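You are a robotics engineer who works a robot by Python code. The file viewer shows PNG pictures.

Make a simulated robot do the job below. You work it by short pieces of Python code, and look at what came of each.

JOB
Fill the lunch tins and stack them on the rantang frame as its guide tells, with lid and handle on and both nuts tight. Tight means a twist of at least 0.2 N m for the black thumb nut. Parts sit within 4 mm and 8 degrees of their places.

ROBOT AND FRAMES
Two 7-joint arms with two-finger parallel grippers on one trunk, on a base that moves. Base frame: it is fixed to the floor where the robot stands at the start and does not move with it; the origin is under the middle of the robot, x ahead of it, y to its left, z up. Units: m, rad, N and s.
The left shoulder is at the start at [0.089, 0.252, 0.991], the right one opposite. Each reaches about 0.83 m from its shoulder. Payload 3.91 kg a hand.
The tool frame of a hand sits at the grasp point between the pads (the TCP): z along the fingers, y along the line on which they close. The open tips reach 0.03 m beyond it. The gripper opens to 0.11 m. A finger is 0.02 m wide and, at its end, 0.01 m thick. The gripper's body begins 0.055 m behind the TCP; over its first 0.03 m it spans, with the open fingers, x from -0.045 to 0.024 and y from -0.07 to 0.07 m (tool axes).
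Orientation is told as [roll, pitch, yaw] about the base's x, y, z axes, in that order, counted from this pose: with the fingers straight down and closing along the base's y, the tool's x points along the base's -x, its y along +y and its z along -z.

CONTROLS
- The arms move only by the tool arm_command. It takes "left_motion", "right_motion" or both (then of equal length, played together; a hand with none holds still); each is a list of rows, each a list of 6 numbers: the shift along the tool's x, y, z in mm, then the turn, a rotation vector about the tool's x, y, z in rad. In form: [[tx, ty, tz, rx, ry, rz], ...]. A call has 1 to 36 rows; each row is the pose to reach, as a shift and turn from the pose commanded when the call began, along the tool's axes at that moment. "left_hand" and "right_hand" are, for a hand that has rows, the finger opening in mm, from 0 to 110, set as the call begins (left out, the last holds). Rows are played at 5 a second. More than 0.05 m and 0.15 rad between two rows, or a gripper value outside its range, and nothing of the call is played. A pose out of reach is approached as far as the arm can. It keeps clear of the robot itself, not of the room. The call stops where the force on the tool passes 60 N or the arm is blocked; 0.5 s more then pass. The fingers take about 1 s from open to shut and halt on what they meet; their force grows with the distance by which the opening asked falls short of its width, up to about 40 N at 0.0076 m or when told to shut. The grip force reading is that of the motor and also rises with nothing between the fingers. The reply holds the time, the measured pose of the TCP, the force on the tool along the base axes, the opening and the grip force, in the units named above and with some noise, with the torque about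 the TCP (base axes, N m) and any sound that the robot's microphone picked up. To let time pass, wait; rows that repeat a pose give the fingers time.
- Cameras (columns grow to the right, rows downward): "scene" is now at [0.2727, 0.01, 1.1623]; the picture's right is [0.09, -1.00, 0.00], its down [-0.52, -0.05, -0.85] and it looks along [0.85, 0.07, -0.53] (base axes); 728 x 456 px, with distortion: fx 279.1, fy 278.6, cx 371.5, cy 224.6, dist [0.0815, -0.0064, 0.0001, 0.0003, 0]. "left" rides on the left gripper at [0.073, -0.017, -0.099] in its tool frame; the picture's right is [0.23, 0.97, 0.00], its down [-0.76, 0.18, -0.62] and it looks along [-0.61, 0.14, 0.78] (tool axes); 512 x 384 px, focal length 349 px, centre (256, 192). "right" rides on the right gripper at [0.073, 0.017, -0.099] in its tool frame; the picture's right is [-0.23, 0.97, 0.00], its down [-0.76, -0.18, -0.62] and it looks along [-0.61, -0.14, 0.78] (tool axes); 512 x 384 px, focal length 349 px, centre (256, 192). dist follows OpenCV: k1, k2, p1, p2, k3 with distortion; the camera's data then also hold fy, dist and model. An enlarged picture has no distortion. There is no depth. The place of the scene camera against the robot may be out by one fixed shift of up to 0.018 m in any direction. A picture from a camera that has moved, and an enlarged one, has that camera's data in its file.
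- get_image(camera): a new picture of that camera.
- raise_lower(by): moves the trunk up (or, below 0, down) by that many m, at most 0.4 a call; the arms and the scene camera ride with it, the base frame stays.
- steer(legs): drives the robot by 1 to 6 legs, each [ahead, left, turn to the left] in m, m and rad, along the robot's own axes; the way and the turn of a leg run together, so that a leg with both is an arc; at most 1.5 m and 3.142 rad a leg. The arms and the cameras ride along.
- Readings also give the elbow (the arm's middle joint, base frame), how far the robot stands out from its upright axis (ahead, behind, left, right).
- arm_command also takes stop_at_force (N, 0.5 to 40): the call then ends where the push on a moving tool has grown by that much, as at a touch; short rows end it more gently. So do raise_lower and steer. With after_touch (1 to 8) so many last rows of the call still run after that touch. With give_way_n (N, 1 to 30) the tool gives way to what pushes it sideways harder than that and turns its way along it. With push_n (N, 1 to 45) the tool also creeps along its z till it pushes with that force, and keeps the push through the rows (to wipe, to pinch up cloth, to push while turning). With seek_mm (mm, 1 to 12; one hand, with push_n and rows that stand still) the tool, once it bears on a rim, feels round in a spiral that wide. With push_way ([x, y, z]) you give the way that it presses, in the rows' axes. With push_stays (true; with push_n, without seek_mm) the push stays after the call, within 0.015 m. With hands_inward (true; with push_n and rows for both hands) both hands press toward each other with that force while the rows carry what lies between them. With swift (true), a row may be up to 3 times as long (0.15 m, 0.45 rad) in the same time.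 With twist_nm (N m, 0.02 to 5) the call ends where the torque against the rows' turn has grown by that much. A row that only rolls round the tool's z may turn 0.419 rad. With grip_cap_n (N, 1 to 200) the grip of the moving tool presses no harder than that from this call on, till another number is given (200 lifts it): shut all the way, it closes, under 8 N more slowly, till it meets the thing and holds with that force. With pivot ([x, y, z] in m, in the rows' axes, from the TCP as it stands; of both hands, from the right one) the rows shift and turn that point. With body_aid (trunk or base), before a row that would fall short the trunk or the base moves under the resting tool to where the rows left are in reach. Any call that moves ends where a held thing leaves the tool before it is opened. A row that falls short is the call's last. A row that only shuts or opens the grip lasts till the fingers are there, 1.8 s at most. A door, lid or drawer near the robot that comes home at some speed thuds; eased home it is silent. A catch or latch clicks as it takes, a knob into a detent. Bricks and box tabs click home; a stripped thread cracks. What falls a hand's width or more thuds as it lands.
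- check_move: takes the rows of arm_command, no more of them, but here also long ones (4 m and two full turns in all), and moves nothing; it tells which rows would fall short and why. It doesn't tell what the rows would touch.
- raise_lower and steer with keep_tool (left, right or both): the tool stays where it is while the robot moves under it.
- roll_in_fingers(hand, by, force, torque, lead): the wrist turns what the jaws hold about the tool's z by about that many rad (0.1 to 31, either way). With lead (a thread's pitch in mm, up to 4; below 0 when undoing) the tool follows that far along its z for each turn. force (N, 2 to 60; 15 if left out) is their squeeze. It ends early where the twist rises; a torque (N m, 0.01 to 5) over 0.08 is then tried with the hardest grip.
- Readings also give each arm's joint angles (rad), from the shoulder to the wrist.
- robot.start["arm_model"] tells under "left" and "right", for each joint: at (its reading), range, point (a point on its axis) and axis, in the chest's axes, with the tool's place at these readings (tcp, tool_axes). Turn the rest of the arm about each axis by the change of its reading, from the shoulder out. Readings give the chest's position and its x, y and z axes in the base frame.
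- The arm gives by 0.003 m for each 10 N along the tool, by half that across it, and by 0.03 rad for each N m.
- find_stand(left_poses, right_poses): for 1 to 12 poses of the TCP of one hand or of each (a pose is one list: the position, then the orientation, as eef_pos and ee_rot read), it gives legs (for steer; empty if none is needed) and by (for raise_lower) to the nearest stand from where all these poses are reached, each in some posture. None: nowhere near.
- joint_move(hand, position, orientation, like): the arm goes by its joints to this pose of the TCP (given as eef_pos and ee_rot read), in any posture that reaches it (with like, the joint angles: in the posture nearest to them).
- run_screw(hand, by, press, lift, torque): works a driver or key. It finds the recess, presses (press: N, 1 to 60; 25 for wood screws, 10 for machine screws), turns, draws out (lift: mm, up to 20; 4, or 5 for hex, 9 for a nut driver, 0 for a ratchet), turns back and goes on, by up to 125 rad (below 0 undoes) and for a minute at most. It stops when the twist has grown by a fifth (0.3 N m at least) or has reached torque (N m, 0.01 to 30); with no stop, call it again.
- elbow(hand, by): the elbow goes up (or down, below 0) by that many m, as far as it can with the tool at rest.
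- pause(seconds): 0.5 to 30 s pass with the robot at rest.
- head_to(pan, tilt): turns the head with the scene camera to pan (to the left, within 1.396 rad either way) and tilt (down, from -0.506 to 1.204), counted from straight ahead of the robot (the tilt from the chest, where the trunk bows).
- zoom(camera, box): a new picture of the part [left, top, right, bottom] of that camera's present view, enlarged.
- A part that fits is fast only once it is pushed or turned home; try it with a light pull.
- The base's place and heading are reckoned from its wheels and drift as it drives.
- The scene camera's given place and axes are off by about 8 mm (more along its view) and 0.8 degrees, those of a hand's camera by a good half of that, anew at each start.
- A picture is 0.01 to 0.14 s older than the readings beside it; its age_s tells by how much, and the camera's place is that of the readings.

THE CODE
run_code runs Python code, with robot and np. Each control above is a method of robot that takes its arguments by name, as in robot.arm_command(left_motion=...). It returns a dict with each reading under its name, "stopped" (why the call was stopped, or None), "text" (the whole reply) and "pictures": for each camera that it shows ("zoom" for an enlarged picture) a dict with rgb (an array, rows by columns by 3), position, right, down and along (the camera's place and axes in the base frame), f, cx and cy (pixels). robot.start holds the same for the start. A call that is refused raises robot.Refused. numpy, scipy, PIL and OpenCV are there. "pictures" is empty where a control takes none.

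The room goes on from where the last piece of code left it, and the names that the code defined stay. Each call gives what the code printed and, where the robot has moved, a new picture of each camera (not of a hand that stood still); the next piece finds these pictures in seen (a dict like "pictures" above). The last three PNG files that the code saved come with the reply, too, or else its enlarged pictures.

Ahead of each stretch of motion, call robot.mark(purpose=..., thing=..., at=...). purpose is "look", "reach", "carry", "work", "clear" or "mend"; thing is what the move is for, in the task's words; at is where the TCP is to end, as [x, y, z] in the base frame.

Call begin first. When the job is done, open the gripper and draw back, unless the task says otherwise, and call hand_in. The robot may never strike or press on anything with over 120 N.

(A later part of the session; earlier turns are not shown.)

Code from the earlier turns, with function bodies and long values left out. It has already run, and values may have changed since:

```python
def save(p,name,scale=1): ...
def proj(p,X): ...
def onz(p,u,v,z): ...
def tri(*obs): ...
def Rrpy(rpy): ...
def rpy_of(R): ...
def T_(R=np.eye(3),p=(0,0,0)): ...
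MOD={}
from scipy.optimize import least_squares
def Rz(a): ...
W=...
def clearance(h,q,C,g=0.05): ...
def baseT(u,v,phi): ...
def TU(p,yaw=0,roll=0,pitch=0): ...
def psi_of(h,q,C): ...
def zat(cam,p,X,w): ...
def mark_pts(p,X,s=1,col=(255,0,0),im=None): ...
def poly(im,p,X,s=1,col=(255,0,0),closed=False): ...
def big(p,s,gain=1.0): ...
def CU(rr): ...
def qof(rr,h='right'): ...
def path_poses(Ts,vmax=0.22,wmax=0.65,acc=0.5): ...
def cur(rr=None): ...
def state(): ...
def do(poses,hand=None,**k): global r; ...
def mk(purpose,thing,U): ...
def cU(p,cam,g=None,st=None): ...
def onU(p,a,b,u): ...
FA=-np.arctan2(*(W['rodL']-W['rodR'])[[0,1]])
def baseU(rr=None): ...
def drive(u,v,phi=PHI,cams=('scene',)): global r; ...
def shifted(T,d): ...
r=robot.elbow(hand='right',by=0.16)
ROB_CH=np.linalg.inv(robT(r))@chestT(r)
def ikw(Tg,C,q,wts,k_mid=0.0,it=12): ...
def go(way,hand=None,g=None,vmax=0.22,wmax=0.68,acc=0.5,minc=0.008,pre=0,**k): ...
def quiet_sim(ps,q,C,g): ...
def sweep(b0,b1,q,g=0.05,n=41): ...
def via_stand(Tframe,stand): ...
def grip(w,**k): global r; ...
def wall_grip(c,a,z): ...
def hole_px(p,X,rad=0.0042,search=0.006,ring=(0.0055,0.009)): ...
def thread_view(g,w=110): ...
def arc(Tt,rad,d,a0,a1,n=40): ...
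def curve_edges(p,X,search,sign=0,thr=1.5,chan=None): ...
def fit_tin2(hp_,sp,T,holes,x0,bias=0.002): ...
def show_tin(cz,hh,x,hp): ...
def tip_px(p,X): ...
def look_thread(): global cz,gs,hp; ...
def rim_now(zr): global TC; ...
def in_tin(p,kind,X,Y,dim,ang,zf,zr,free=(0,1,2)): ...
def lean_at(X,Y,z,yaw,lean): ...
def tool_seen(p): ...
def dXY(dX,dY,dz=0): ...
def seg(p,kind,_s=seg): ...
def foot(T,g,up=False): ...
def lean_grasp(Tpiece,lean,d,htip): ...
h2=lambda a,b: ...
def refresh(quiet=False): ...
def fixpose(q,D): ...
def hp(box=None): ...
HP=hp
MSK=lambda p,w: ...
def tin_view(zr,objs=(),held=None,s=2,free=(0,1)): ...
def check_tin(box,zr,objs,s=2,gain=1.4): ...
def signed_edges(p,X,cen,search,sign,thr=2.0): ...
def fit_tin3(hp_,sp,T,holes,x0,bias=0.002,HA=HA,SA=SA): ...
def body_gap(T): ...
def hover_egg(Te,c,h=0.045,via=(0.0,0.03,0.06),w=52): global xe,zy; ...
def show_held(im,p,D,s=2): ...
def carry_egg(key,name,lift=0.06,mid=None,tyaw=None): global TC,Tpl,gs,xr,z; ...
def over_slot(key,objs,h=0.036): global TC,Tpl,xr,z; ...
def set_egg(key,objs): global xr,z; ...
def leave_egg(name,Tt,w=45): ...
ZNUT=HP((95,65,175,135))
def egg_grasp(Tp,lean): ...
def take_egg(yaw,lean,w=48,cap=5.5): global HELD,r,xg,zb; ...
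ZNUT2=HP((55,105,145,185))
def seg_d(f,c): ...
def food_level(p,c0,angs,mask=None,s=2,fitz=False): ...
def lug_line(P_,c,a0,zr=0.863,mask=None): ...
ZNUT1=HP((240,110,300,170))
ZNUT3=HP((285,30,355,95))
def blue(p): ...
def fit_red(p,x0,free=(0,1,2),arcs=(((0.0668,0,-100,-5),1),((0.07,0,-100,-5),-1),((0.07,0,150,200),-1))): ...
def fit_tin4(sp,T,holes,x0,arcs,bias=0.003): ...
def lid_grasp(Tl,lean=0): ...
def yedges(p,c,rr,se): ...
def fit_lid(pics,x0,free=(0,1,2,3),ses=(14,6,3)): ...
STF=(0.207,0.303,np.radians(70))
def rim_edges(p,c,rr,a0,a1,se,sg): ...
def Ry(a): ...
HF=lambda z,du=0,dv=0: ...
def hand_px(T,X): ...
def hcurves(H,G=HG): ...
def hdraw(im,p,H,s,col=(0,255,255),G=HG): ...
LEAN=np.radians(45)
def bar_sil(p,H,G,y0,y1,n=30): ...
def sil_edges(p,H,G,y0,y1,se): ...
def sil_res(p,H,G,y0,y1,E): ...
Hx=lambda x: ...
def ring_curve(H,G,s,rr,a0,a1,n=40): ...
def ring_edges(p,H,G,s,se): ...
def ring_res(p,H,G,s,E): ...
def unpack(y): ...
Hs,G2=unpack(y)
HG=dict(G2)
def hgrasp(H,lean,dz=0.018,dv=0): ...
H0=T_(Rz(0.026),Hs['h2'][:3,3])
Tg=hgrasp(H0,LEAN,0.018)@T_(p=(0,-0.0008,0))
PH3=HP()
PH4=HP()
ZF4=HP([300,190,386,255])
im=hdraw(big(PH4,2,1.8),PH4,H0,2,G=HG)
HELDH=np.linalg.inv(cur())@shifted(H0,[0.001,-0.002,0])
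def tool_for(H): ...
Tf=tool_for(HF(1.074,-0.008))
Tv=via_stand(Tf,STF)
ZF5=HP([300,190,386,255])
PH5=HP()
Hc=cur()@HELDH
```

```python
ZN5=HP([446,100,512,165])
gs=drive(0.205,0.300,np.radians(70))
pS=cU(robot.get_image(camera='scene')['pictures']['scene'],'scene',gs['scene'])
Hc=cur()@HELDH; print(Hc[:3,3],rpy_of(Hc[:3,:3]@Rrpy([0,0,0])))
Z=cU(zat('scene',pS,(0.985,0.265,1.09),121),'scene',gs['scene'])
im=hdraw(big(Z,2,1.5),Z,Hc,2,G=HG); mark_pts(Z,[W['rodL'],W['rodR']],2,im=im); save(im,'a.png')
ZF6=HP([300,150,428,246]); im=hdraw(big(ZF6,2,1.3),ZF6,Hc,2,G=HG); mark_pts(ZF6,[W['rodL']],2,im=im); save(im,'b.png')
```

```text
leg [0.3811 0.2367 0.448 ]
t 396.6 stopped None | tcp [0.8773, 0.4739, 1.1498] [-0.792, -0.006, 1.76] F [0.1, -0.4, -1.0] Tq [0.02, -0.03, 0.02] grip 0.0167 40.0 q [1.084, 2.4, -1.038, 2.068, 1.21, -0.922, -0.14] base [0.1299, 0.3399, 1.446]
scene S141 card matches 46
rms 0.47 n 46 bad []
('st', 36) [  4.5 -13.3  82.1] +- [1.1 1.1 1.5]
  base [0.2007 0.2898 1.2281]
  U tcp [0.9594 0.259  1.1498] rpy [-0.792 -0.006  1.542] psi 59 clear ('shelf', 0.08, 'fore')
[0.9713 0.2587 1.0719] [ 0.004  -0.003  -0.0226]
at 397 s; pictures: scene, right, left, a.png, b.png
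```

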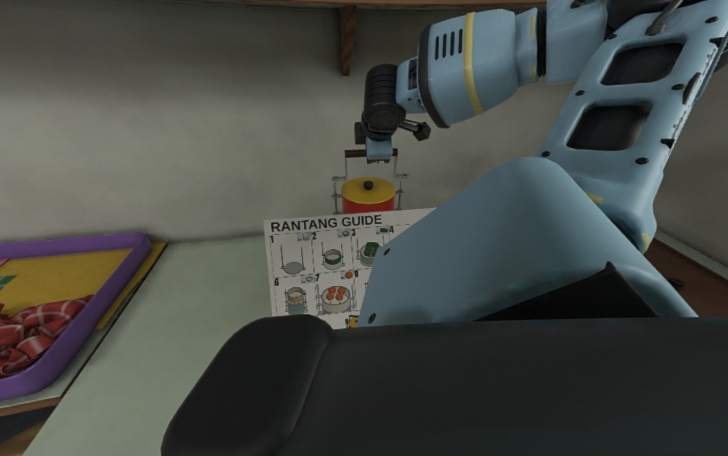

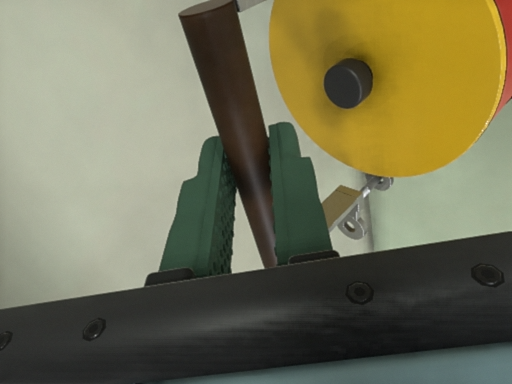

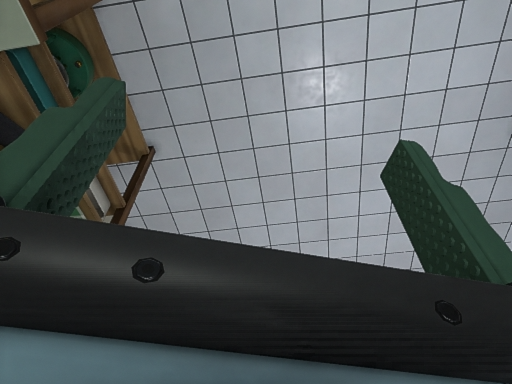

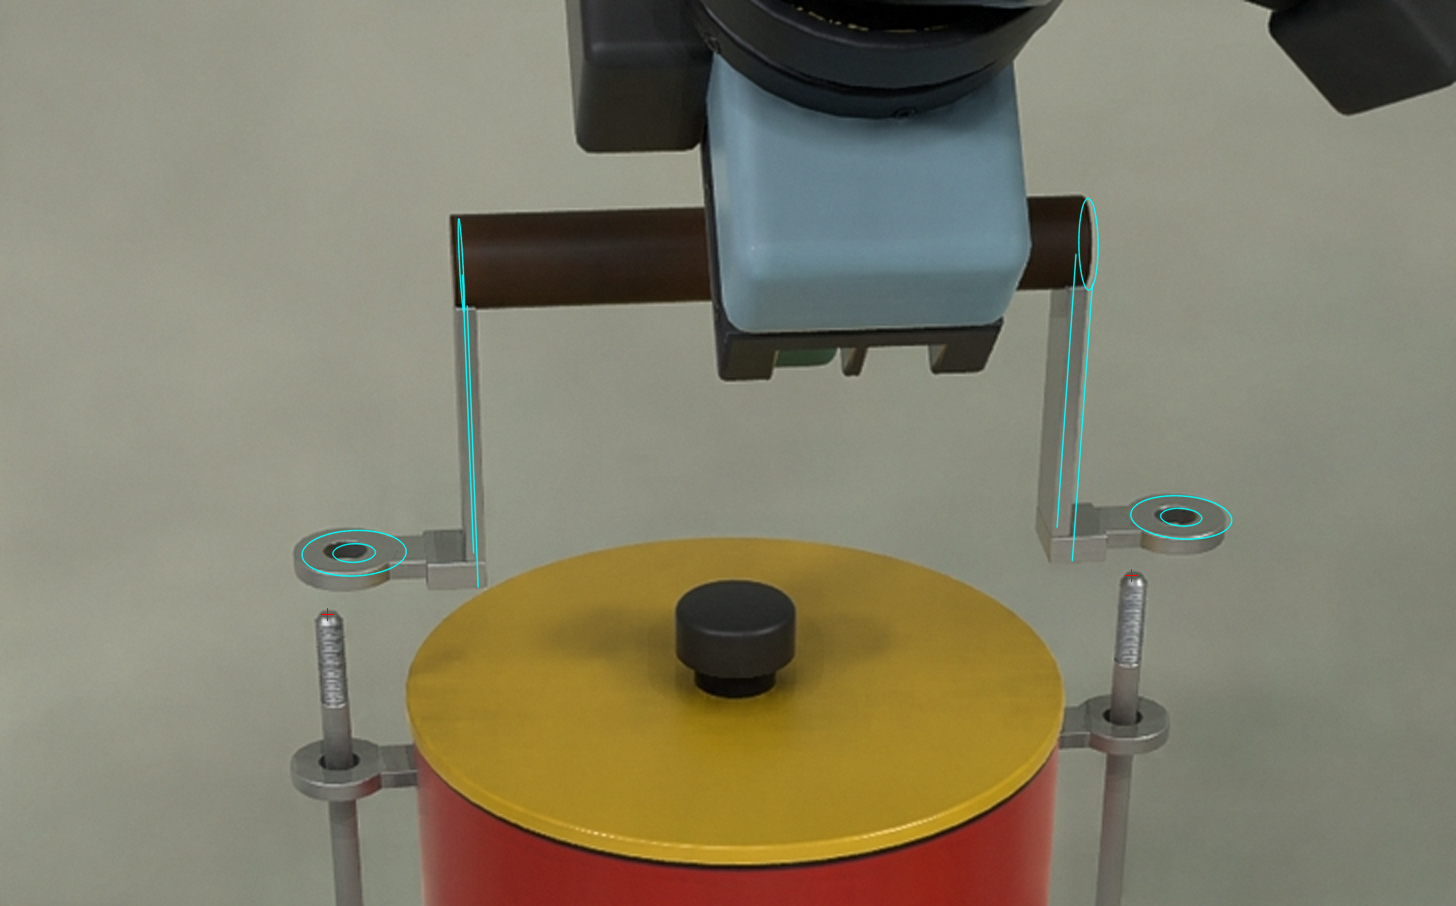

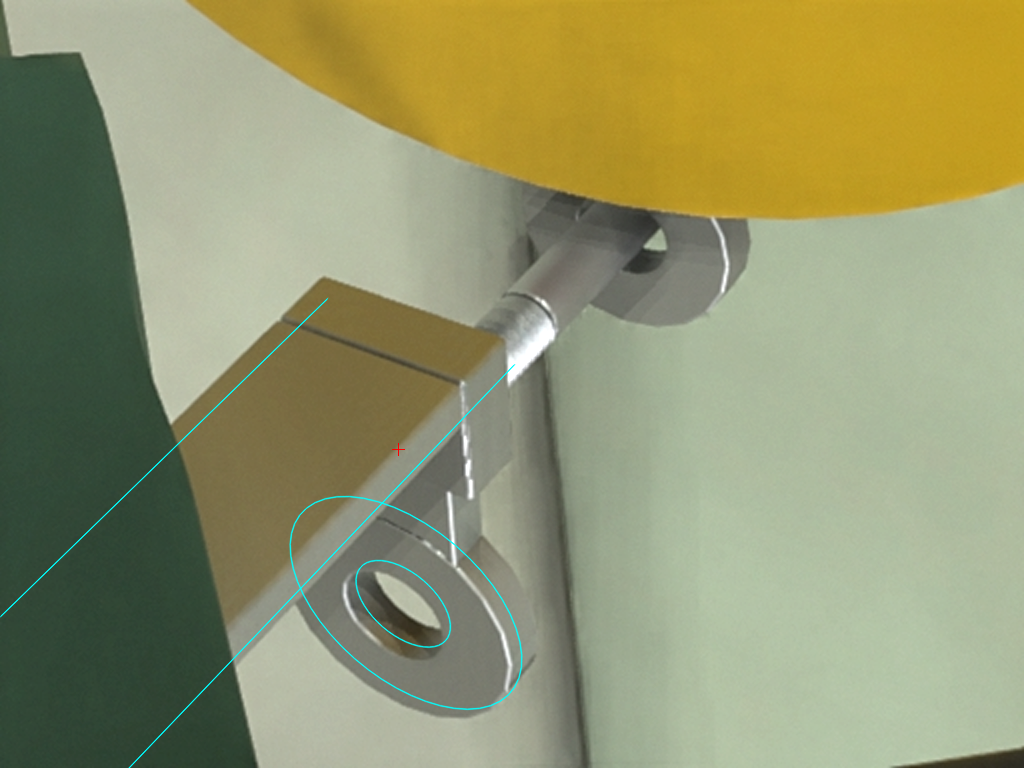

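```python
print('hand cam hole',onz(ZF6,*h2(393,613),Hc[2,3]+0.005)-(Hc@[0,0.086,0.005,1])[:3])
print('scene holes',onU(Z,*h2(346,550),Hc[0,3]+0.002)-(Hc@[0,0.086,0.005,1])[:3],onU(Z,*h2(1174,515),Hc[0,3]-0.002)-(Hc@[0,-0.086,0.005,1])[:3])
print('scene tips',onU(Z,*h2(328,614),W['rodL'][0])-W['rodL'],onU(Z,*h2(1132.5,575),W['rodR'][0])-W['rodR'])
HELDH=np.linalg.inv(cur())@shifted(Hc,[-0.0003,0.0014,0.0])
Tg=tool_for(HF(1.0595))
go([shifted(Tg,[-0.003,-0.001,0.005]),Tg],vmax=0.06)
def look_h():
    global Z,ZF6,Hc
    Hc=cur()@HELDH; print(Hc[:3,3],rpy_of(Hc[:3,:3]@Rrpy([0,0,0])))
    Z=cU(zat('scene',pS,(0.985,0.265,1.06),90),'scene',gs['scene'])
    im=hdraw(big(Z,2,1.5),Z,Hc,2,G=HG); mark_pts(Z,[W['rodL'],W['rodR']],2,im=im); save(im,'a.png')
    ZF6=HP([315,175,401,240]); im=hdraw(big(ZF6,2,1.3),ZF6,Hc,2,G=HG); mark_pts(ZF6,[W['rodL']],2,im=im); poly(im,ZF6,[W['rodL'],W['rodL']-[0,0,0.04]],2,(255,0,0)); save(im,'b.png')
look_h()
```

```text
hand cam hole [ 0.0013  0.002  -0.0003]
scene holes [0.     0.0015 0.0006] [-0.0001  0.0015  0.0005]
scene tips [ 0.     -0.0002 -0.0001] [ 0.     -0.0002  0.    ]
 plan 3 rows, worst ('shelf', 0.076, 'fore') psi 64 
t 397.6 stopped None | tcp [0.8895, 0.4825, 1.1363] [-0.792, -0.006, 1.76] F [0.2, 0.0, -0.1] Tq [0.0, -0.03, 0.0] grip 0.0167 39.5 q [1.066, 2.349, -1.051, 2.021, 1.178, -0.909, -0.127] base [0.1299, 0.34, 1.446]
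   > right joints allow a turn about the tool's z of: [3.491, -3.142]
  U tcp [0.9732 0.2648 1.1363] rpy [-0.792 -0.006  1.542] psi 58 clear ('shelf', 0.075, 'fore')
[0.9848 0.2659 1.0584] [ 0.004  -0.003  -0.0226]
at 398 s; pictures: scene, right, a.png, b.png
```

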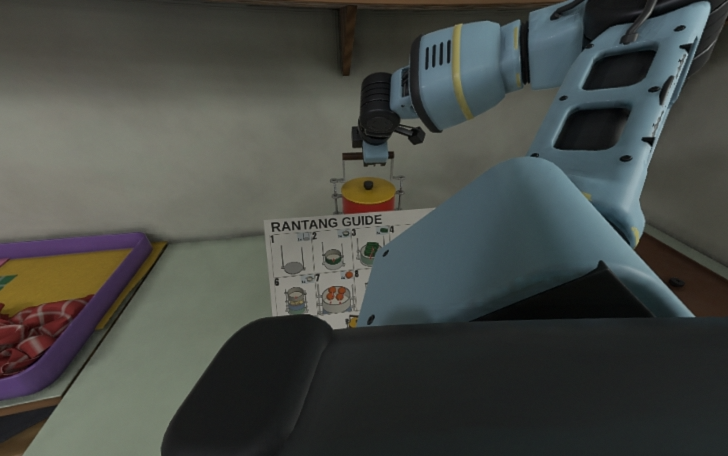

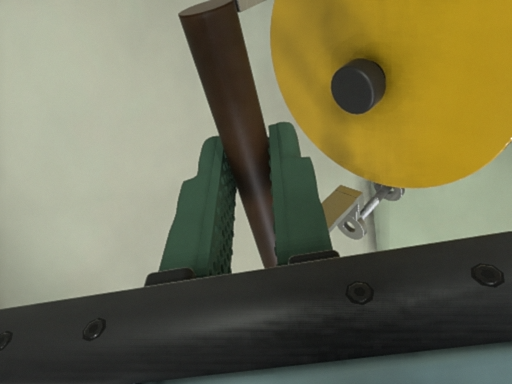

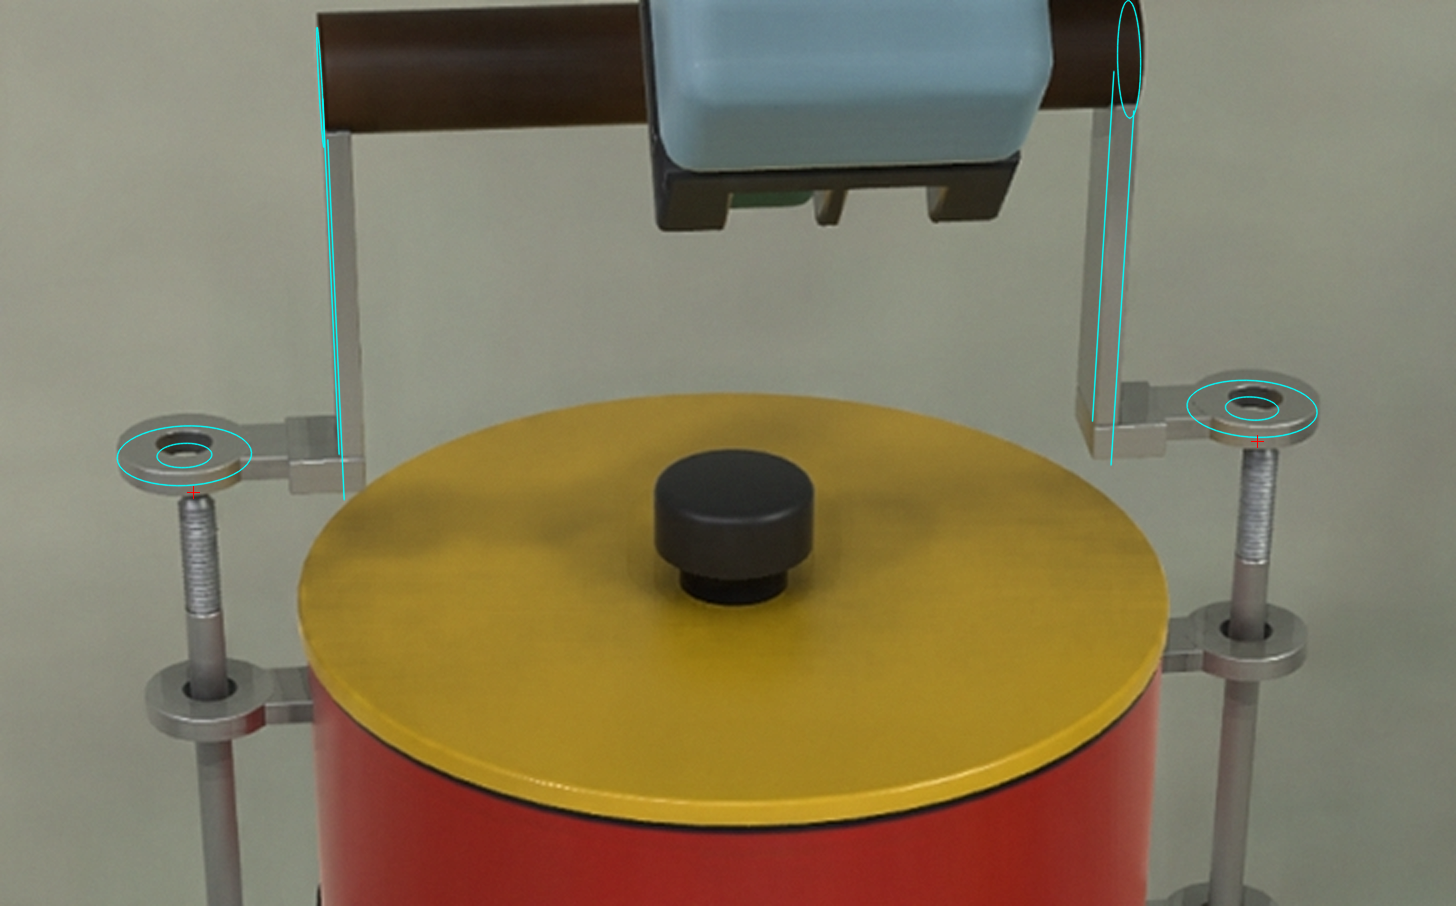

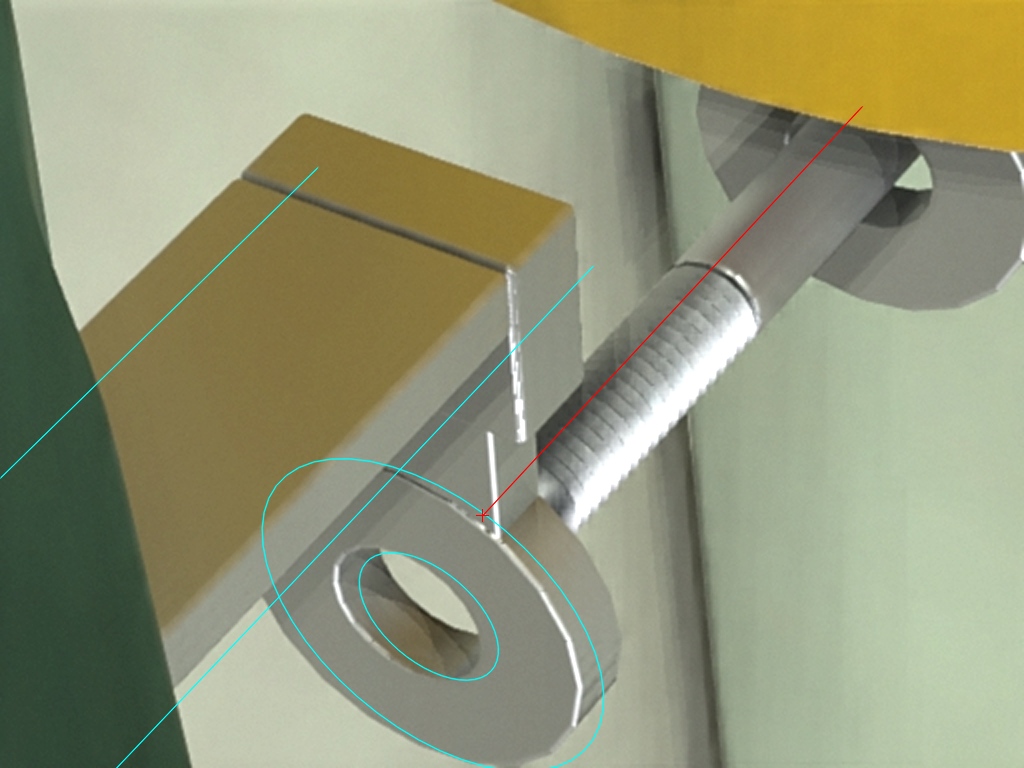

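```python
hl,res=tri((Z,*h2(184.5,444)),(ZF6,*h2(405.5,613))); print('hole L',hl,res)
rl,res=tri((Z,*h2(204,609)),(ZF6,*h2(718.5,294.5))); print('rod L',rl,res); print('hole - rod',(hl-rl)*1000)
hr=onz(Z,*h2(1255,398),hl[2]); rr_=onz(Z,*h2(1251,559),rl[2]); print('right, same heights',(hr-rr_)*1000)
hr=onU(Z,*h2(1255,398),hl[0]-0.0039); rr_=onU(Z,*h2(1251,559),rl[0]-0.0044); print('right, model yaw',(hr-rr_)*1000)
hl2=onU(Z,*h2(184.5,444),hl[0]); rl2=onU(Z,*h2(204,609),rl[0]); print('left scene',(hl2-rl2)*1000)
ZSL=cU(zat('scene',pS,W['rodL'],36),'scene',gs['scene']); ZSR=cU(zat('scene',pS,W['rodR'],36),'scene',gs['scene'])
save(np.hstack([big(ZSL,2,1.6)[:,350:1100],big(ZSR,2,1.6)[:,350:1100]]),'a.png')
```

```text
hole L [0.9877 0.3515 1.0648] [0.0004 0.0004]
rod L [0.986  0.3502 1.0362] [0.0005 0.0005]
hole - rod [ 1.7  1.3 28.6]
right, same heights [ 1.1995  1.149  28.6   ]
right, model yaw [ 2.2  0.9 28.1]
left scene [ 1.7  1.2 28.5]
at 398 s; pictures: a.png
```

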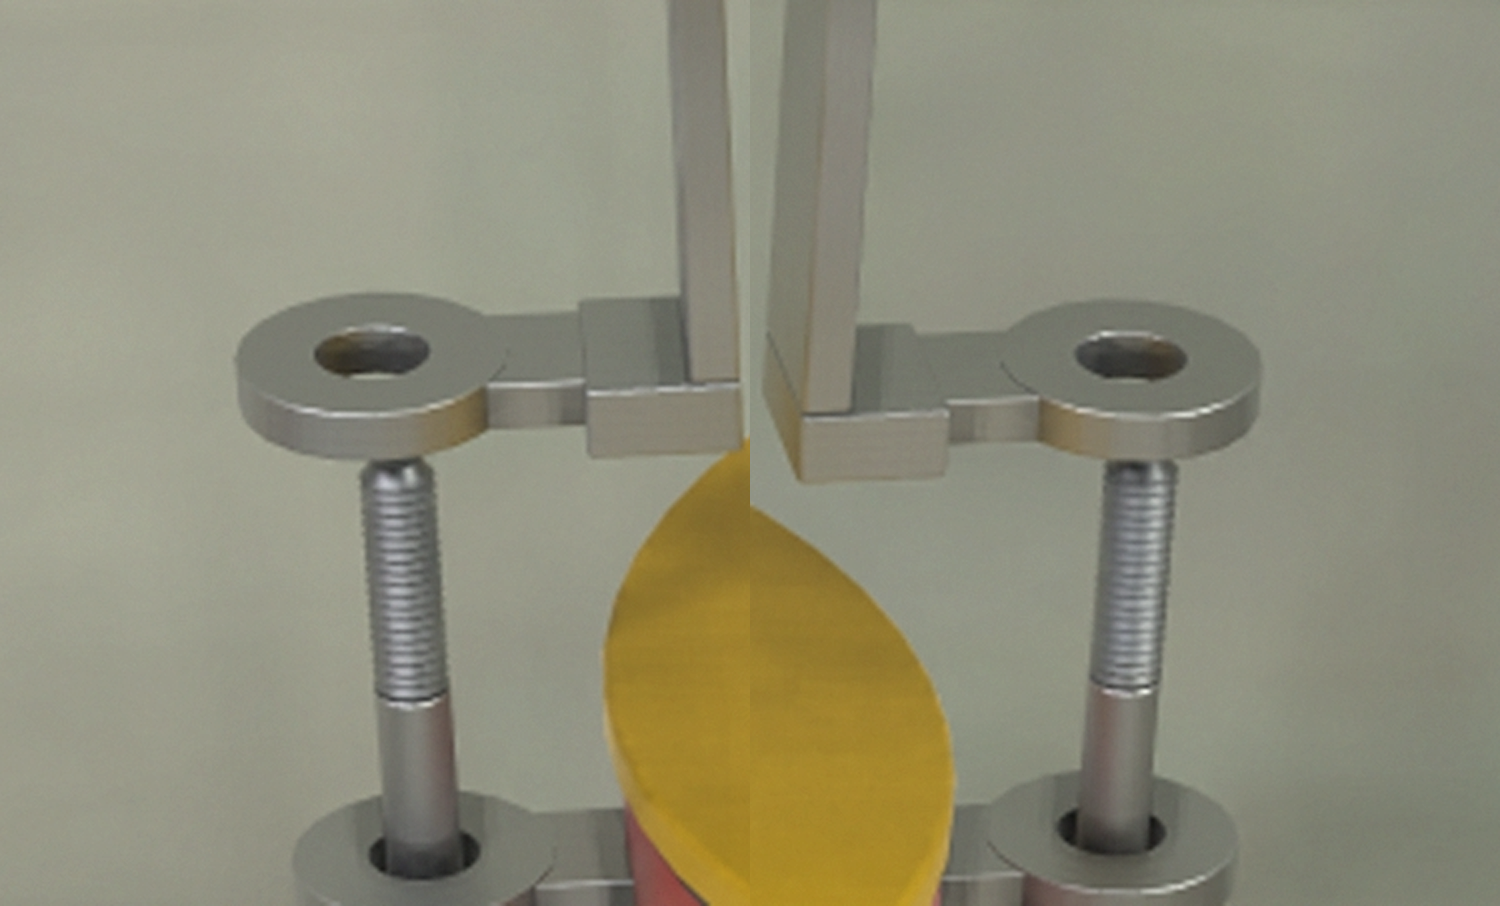

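```python
T=cur(); d=np.array([-0.0012,-0.00115,0])
ps=[shifted(T,d+[0,0,-z_]) for z_ in (0.001,0.003,0.005,0.007,0.010,0.014,0.018,0.021,0.0235,0.0255,0.027)]
do(ps,stop_at_force=4)
look_h()
```

```text
t 400.3 stopped stopped in row 11 (right hand): the force on the tool changed by as much as was asked; the commanded pose now lies on the row's line, as far along as the tool got | tcp [0.89, 0.4793, 1.1159] [-0.791, -0.002, 1.761] F [0.0, 0.0, 0.4] Tq [0.02, 0.01, 0.03] grip 0.0167 40.3 q [1.07, 2.327, -1.105, 2.04, 1.103, -0.892, -0.065] base [0.1299, 0.34, 1.446]
   > right joints allow a turn about the tool's z of: [3.491, -3.316]
   > stopped in row 11 (right hand): the force on the tool changed by as much as was asked; the commanded pose now lies on the row's line, as far along as the tool got
  U tcp [0.973  0.2616 1.1159] rpy [-0.791 -0.002  1.543] psi 57 clear ('rodR', 0.076, 'hand')
[0.9845 0.2624 1.0379] [-0.     -0.002  -0.0216]
at 400 s; pictures: scene, right, a.png, b.png
```

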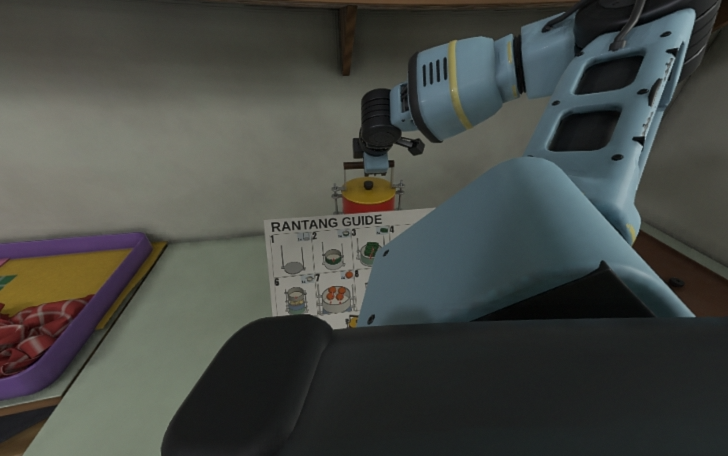

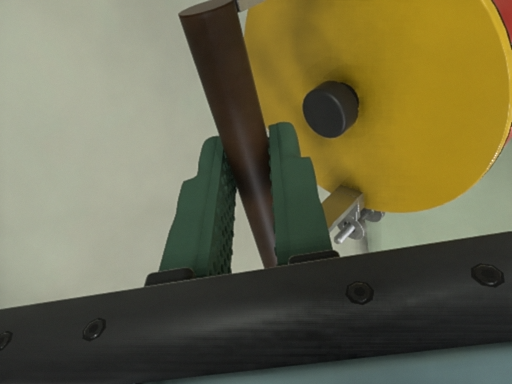

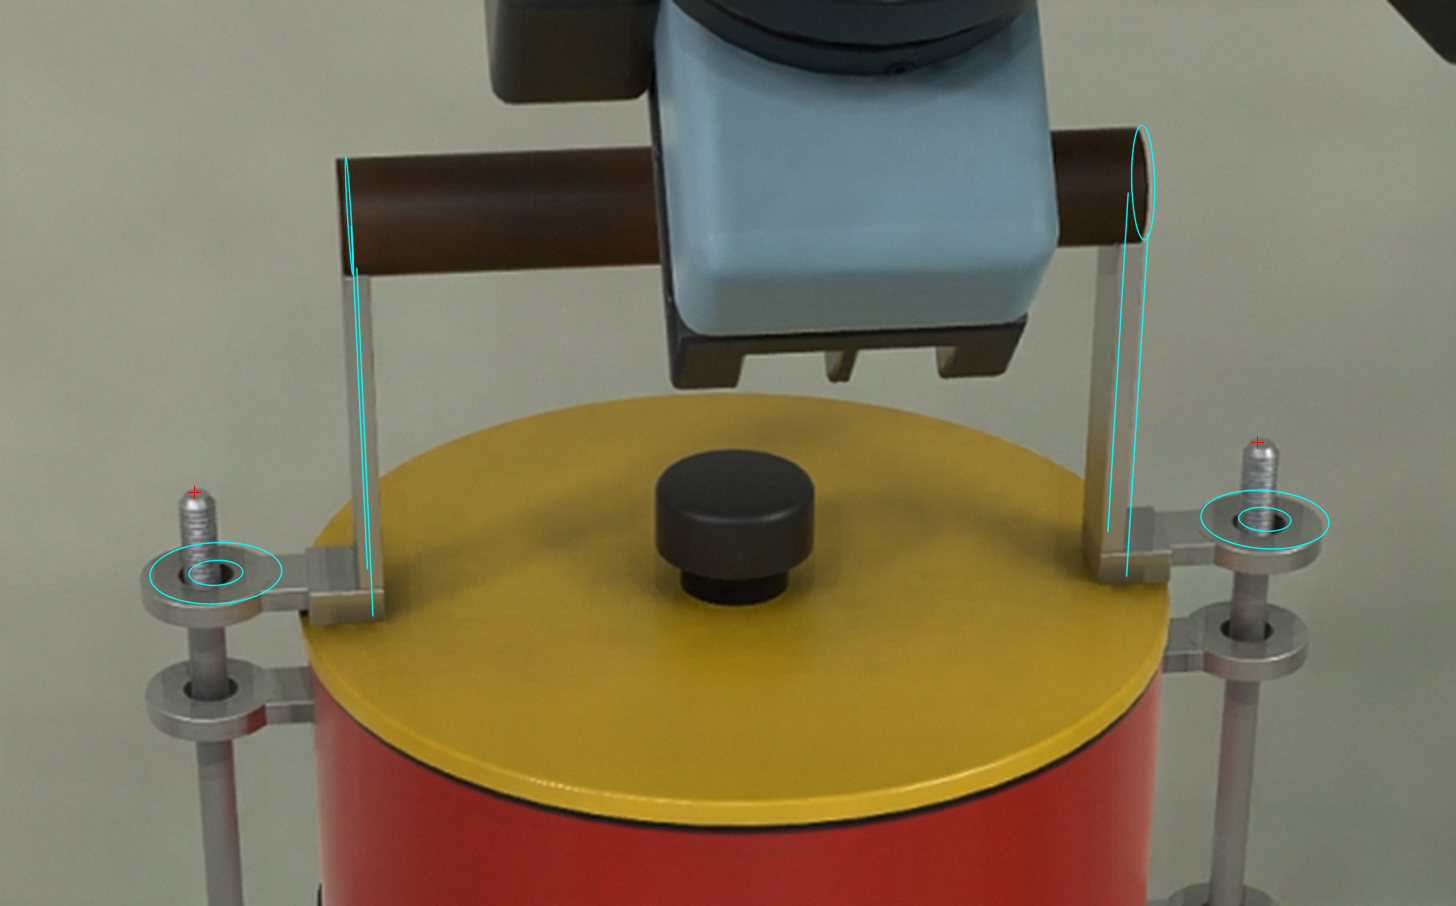

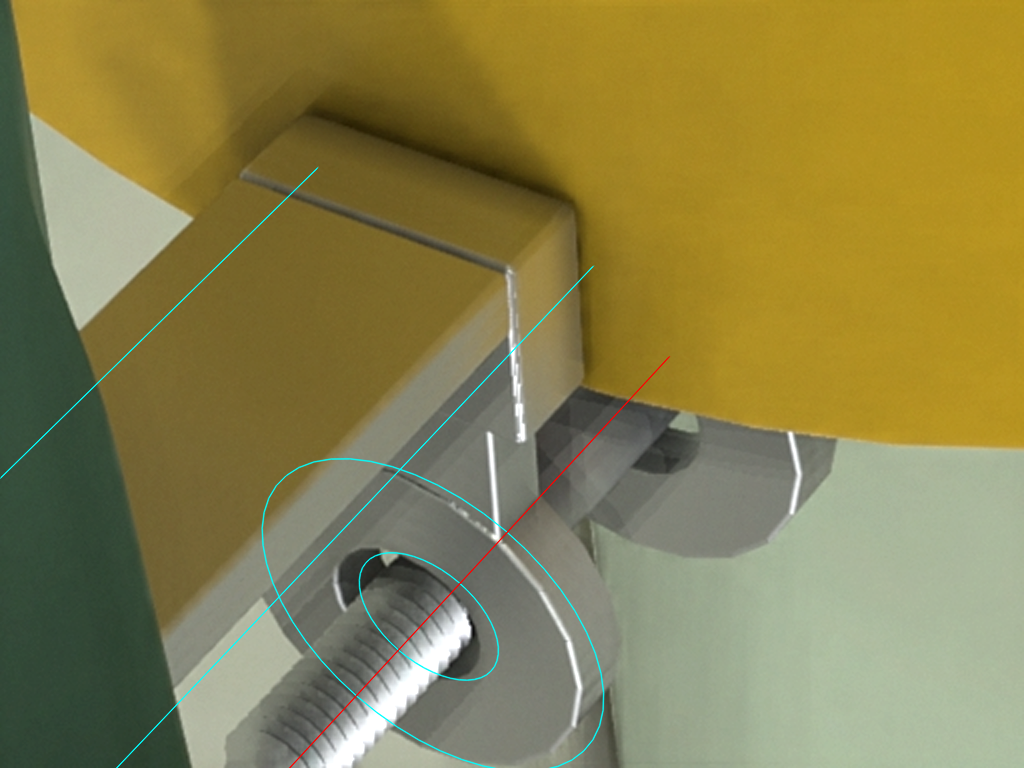

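```python
ZSL=cU(zat('scene',pS,W['rodL']+[0,-0.008,-0.015],30),'scene',gs['scene']); ZSR=cU(zat('scene',pS,W['rodR']+[0,0.008,-0.015],30),'scene',gs['scene'])
save(np.hstack([big(ZSL,2,1.7)[:,300:1100],big(ZSR,2,1.7)[:,350:1150]]),'a.png')
save(np.vstack([np.hstack([big(ZNUT,1.4,2),big(ZNUT1,1.4,2)]),np.hstack([big(ZNUT2,1.4,2),big(ZNUT3,1.4,2)])]),'b.png'); save(big(ZN5,2,2),'c.png')
for p_ in (ZNUT,ZNUT1,ZNUT2,ZNUT3,ZN5): print(np.round(p_['position'],3),np.round(p_['along'],2),p_['f'])
```

```text
[ 0.707 -0.447  0.998] [ 0.5   0.04 -0.86] 1913.9
[ 0.769 -0.435  1.147] [ 0.6   0.18 -0.78] 2232.8
[ 0.699 -0.446  0.953] [ 0.51  0.04 -0.86] 1674.6
[ 0.786 -0.579  1.005] [ 0.14  0.61 -0.78] 2061.1
[ 0.753 -0.537  1.206] [ 0.86  0.24 -0.45] 2061.1
at 400 s; pictures: a.png, b.png, c.png
```

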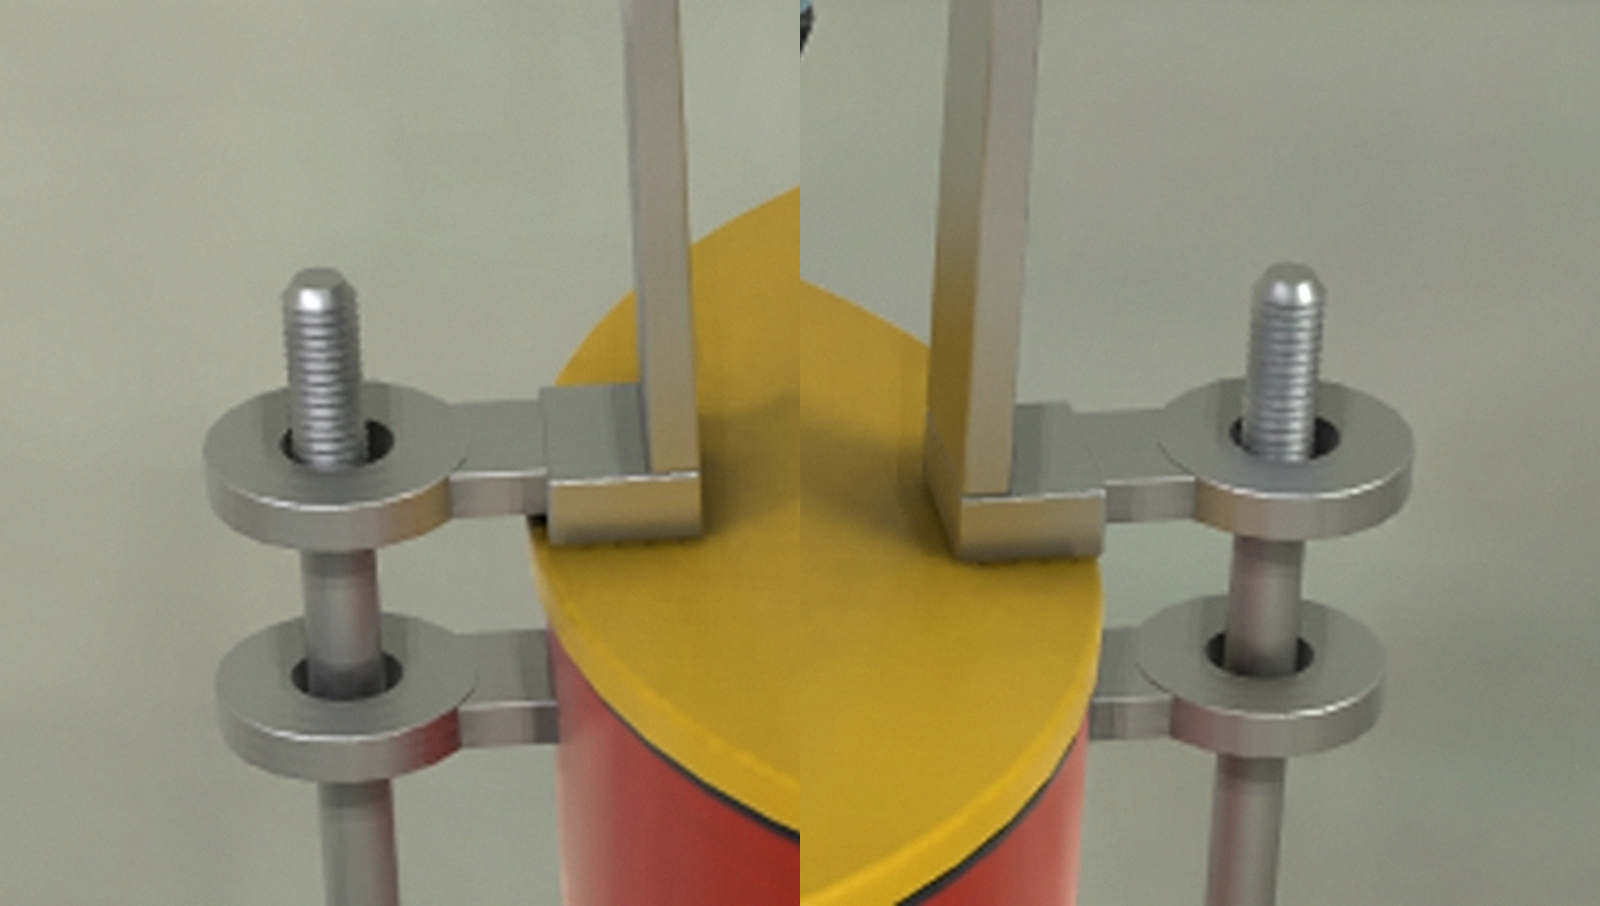

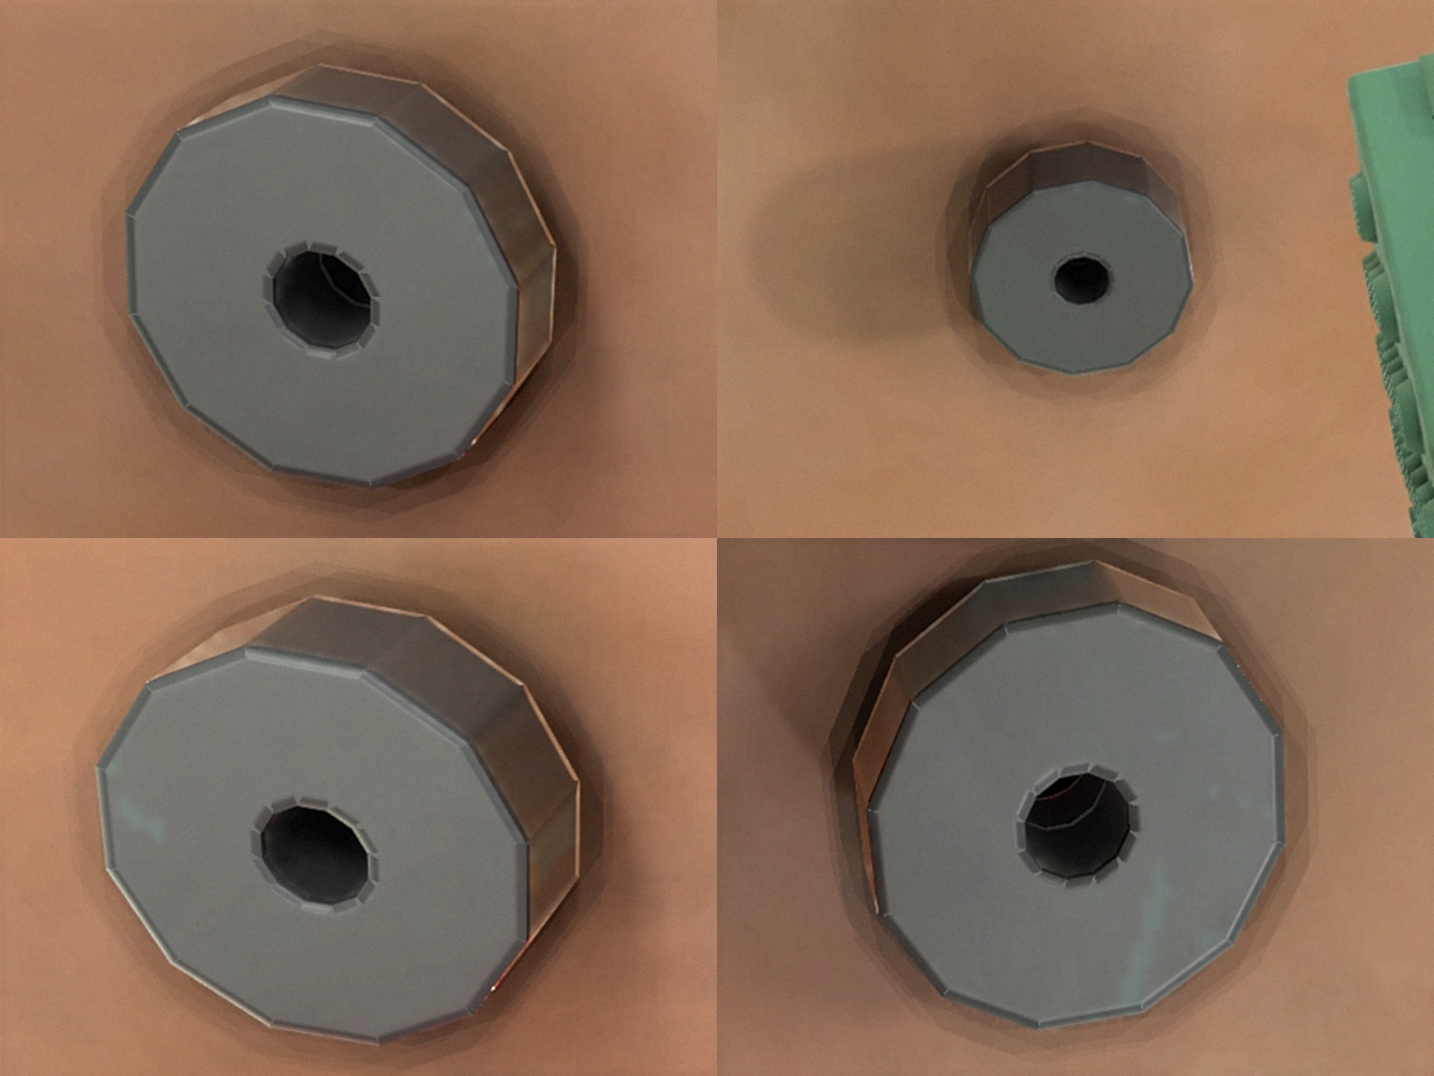

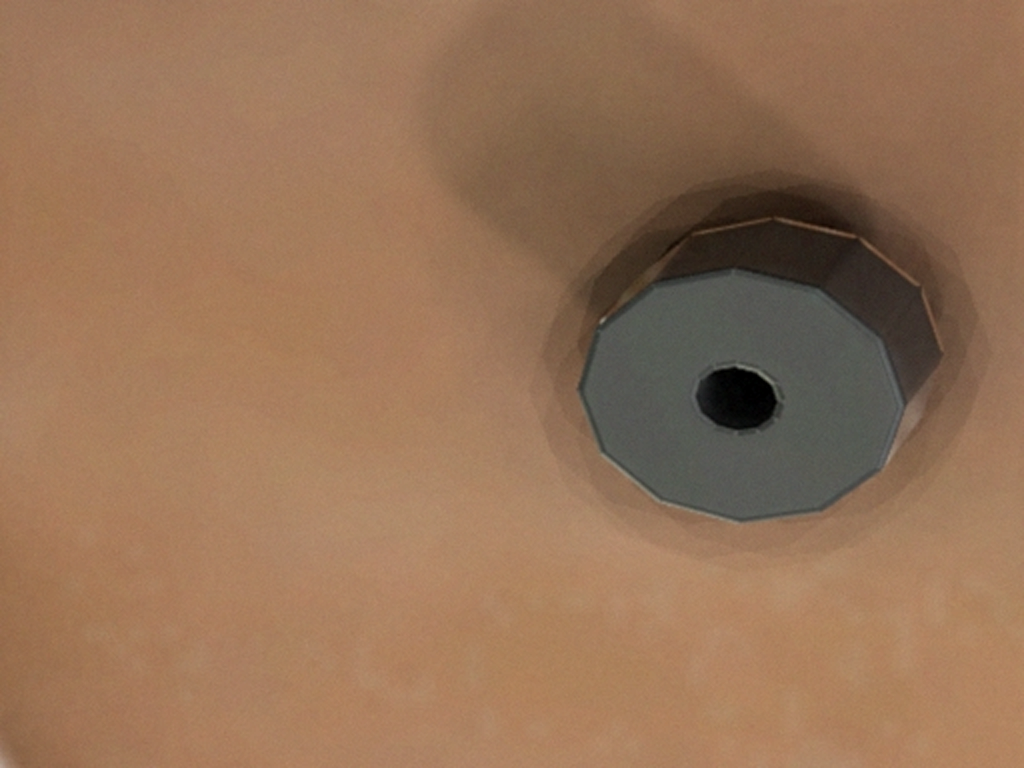

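```python
print(MOD['right']['lim'])
def nut_pts(x,z0=0.806,bottom=True):
    a=x[2]+np.arange(12)*np.pi/6; R=np.c_[x[0]+x[3]*np.cos(a),x[1]+x[3]*np.sin(a)]
    return np.vstack([np.c_[R,np.full(12,z0+x[4])],np.c_[R,np.full(12,z0)]])
def fit_nut_pts(p,top,bot,x0,free=(0,1,2,3,4),z0=0.806):
    x=np.array(x0,float); free=list(free); top=np.array(top,float); bot=np.array(bot,float).reshape(-1,2)
    c=np.mean([onz(p,*t,z0+x[4]) for t in top],0); x[:2]=c[:2] if len(top)>=10 else x[:2]; t0=onz(p,*top[0],z0+x[4]); x[2]=np.arctan2(t0[1]-x[1],t0[0]-x[0])
    def f(y):
        z=x.copy(); z[free]=y; w=proj(p,nut_pts(z,z0)); o=[]
        for t in top: o+=list(w[:12][np.argmin(np.linalg.norm(w[:12]-t,axis=1))]-t)
        for t in bot: o+=list(w[12:][np.argmin(np.linalg.norm(w[12:]-t,axis=1))]-t)
        return np.array(o)
    s=least_squares(f,x[free],x_scale=np.array([.001,.001,.1,.001,.001])[free]); x[free]=s.x; print(x.round(4),'angle deg',np.degrees(x[2])%30,'rms px',np.sqrt(np.mean(s.fun**2)).round(2)); return x
k=1.4; f14=lambda L,dx=0,dy=0:[((a-dx+.5)/k-.5,(b-dy+.5)/k-.5) for a,b in L]
xa=fit_nut_pts(ZNUT,f14([(270,97),(378,116),(468,186),(517,286),(514,385),(461,457),(371,488),(272,470),(185,408),(130,316),(127,214),(177,131)]),f14([(318,65),(422,84),(511,153),(555,246),(551,342)]),(0.766,-0.512,0,0.0125,0.01))
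xb=fit_nut_pts(ZNUT2,f14([(246,648),(367,671),(471,742),(529,842),(527,941),(473,1015),(380,1045),(272,1026),(172,963),(107,870),(97,767),(148,682)],0,538),f14([(312,597),(426,616),(524,685),(579,781),(578,877)],0,538),(0.766,-0.512,0,0.0125,0.01))
xc=fit_nut_pts(ZN5,[h2(*t) for t in [(734,268),(822,288),(883,339),(905,406),(882,470),(821,511),(740,522),(659,502),(601,452),(579,388),(599,324),(657,281)]],[h2(*t) for t in [(775,217),(860,237),(922,287),(942,352)]],(0.956,-0.372,0,0.0125,0.01))
print('bore',np.linalg.norm(onz(ZNUT,*f14([(273,290)])[0],0.816)-onz(ZNUT,*f14([(371,309)])[0],0.816)))
```

```text
[[-1.1519  2.9671]
 [-0.4014  2.5656]
 [-2.5656  2.5656]
 [ 0.0349  2.5133]
 [-2.8623  2.8623]
 [-2.0071  2.0071]
 [-3.002   3.002 ]]
[ 0.7685 -0.5107 -2.9385  0.0137  0.0099] angle deg 11.635990612515428 rms px 0.66
[ 0.7695 -0.5118 -2.9421  0.014   0.01  ] angle deg 11.429880000143982 rms px 0.82
[ 0.9493 -0.3627 -1.8813  0.0135  0.0098] angle deg 12.208342815083157 rms px 0.58
bore 0.006701038120768287
at 400 s; pictures: none, as the robot has not moved
```

```python
FAD=np.degrees(FA)
def nutT(k,zb,th,e,rod=None):
    """tool pose with the nut's underside at zb on rod k; th = angle of the closing line from the wall's normal; e = outward offset of the pads"""
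    c=W[k] if rod is None else rod; sx=-e if k=='rodR' else e
    return TU((c[0],c[1],zb+0.032),np.pi/2+FA+np.radians(th))@T_(p=(-sx,0,0))
q0=qof(r); C0=CU(r); T0=cur(); b0=baseU()
Tret=T0@T_(p=(0,0,-0.05)); q1,ok,mg,w=quiet_sim(path_poses([T0,Tret]),q0,C0,0.04); Trob=np.linalg.inv(baseT(*b0))@Tret
def sim_nut(nut,pick,k,stand,yawp,th0=50,uT=0.905,verbose=True,q=None,Trob_=None):
    B=baseT(*pick); C=B@ROB_CH; Ts=B@(Trob if Trob_ is None else Trob_); Tg=TU((*nut,0.838),np.radians(yawp))
    ps=path_poses([Ts,shifted(Tg,[0,0,0.06]),Tg]); q,ok,mg,w=quiet_sim(ps,q1 if q is None else q,C,0.04)
    if not ok: print('pick fails'); return
    Bf=baseT(*stand); Cf=Bf@ROB_CH; Th=nutT(k,1.060,th0,0.005); Tf=Th.copy(); Tf[0,3]=uT; Tf[2,3]=1.108; Tv=B@np.linalg.inv(Bf)@Tf
    ps2=path_poses([Tg,shifted(Tg,[0,0,0.05]),Tv]); q2,ok2,mg2,w2=quiet_sim(ps2,q,C,0.027)
    q3,ok3,mg3,w3=quiet_sim(path_poses([Tf,shifted(Th,[-0.02,0,0.004]),Th]),q2,Cf,0.027)
    out=[]; q4=q3; mg4=9
    for n in range(4):
        for th in list(np.linspace(th0,-th0,6))+list(np.linspace(-th0,th0,6)):
            q4,o=ikw(nutT(k,1.056,th,0.005),Cf,q4,[1]*7,0.4); c=clearance('right',q4,Cf,0.035); c={a:b for a,b in c.items() if not a.startswith('rod')}; kk=min(c,key=lambda a:c[a][0]); out.append((c[kk][0],kk,c[kk][1],round(np.degrees(psi_of('right',q4,Cf)))))
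            L=MOD['right']['lim']; mg4=min(mg4,np.min(np.minimum(q4-L[:,0],L[:,1]-q4)))
    print(k,np.round([stand[1],np.degrees(stand[2])],2),'rows',len(ps),len(ps2),ok2,ok3,'mg %.2f %.2f %.2f %.2f'%(mg,mg2,mg3,mg4),'clr %.3f %.3f'%(w,w2),min(out),'psi',min(o[3] for o in out),max(o[3] for o in out),'q4 %.2f'%q4[3])
    return q2,q3,q4
R_=np.radians
for k,stands in(('rodR',[(0.3,70),(0.22,70),(0.15,70),(0.3,60),(0.35,55),(0.15,80)]),('rodL',[(0.3,70),(0.39,70),(0.45,70),(0.45,60),(0.3,80)])):
    for v,ph in stands: sim_nut((0.954,-0.369),(0.2,-0.03,R_(55)),k,(0.207,v,R_(ph)),75)
```

```text
rodR [ 0.3 70. ] rows 11 11 True True mg 0.18 0.26 0.28 0.40 clr 0.092 0.060 (0.032, 'shelf', 'fore', 64) psi 64 76 q4 1.33
rodR [ 0.22 70.  ] rows 11 11 True True mg 0.18 0.41 0.42 0.44 clr 0.092 0.051 (0.03, 'shelf', 'fore', 63) psi 63 79 q4 1.37
rodR [ 0.15 70.  ] rows 11 12 True True mg 0.18 0.38 0.35 0.38 clr 0.092 0.046 (0.027, 'shelf', 'fore', 60) psi 60 85 q4 1.35
rodR [ 0.3 60. ] rows 11 13 True True mg 0.18 0.39 0.36 0.38 clr 0.092 0.045 (0.027, 'shelf', 'fore', 59) psi 59 84 q4 1.30
rodR [ 0.35 55.  ] rows 11 13 True True mg 0.18 0.37 0.29 0.32 clr 0.092 0.044 (0.028, 'shelf', 'fore', 57) psi 57 90 q4 1.23
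rodR [ 0.15 80.  ] rows 11 10 True True mg 0.18 0.29 0.31 0.40 clr 0.092 0.059 (0.032, 'shelf', 'fore', 65) psi 65 77 q4 1.39
rodL [ 0.3 70. ] rows 11 12 True True mg 0.18 0.34 0.30 0.32 clr 0.092 0.045 (0.028, 'shelf', 'fore', 59) psi 59 90 q4 1.34
rodL [ 0.39 70.  ] rows 11 11 True True mg 0.18 0.42 0.42 0.44 clr 0.092 0.050 (0.031, 'shelf', 'fore', 63) psi 63 79 q4 1.39
rodL [ 0.45 70.  ] rows 11 11 True True mg 0.18 0.31 0.33 0.46 clr 0.092 0.056 (0.032, 'shelf', 'fore', 64) psi 64 77 q4 1.37
rodL [ 0.45 60.  ] rows 11 13 True True mg 0.18 0.37 0.32 0.35 clr 0.092 0.045 (0.028, 'shelf', 'fore', 59) psi 59 87 q4 1.33
rodL [ 0.3 80. ] rows 11 10 True True mg 0.18 0.36 0.37 0.47 clr 0.092 0.053 (0.032, 'shelf', 'fore', 64) psi 64 77 q4 1.39
at 400 s; pictures: none, as the robot has not moved
```

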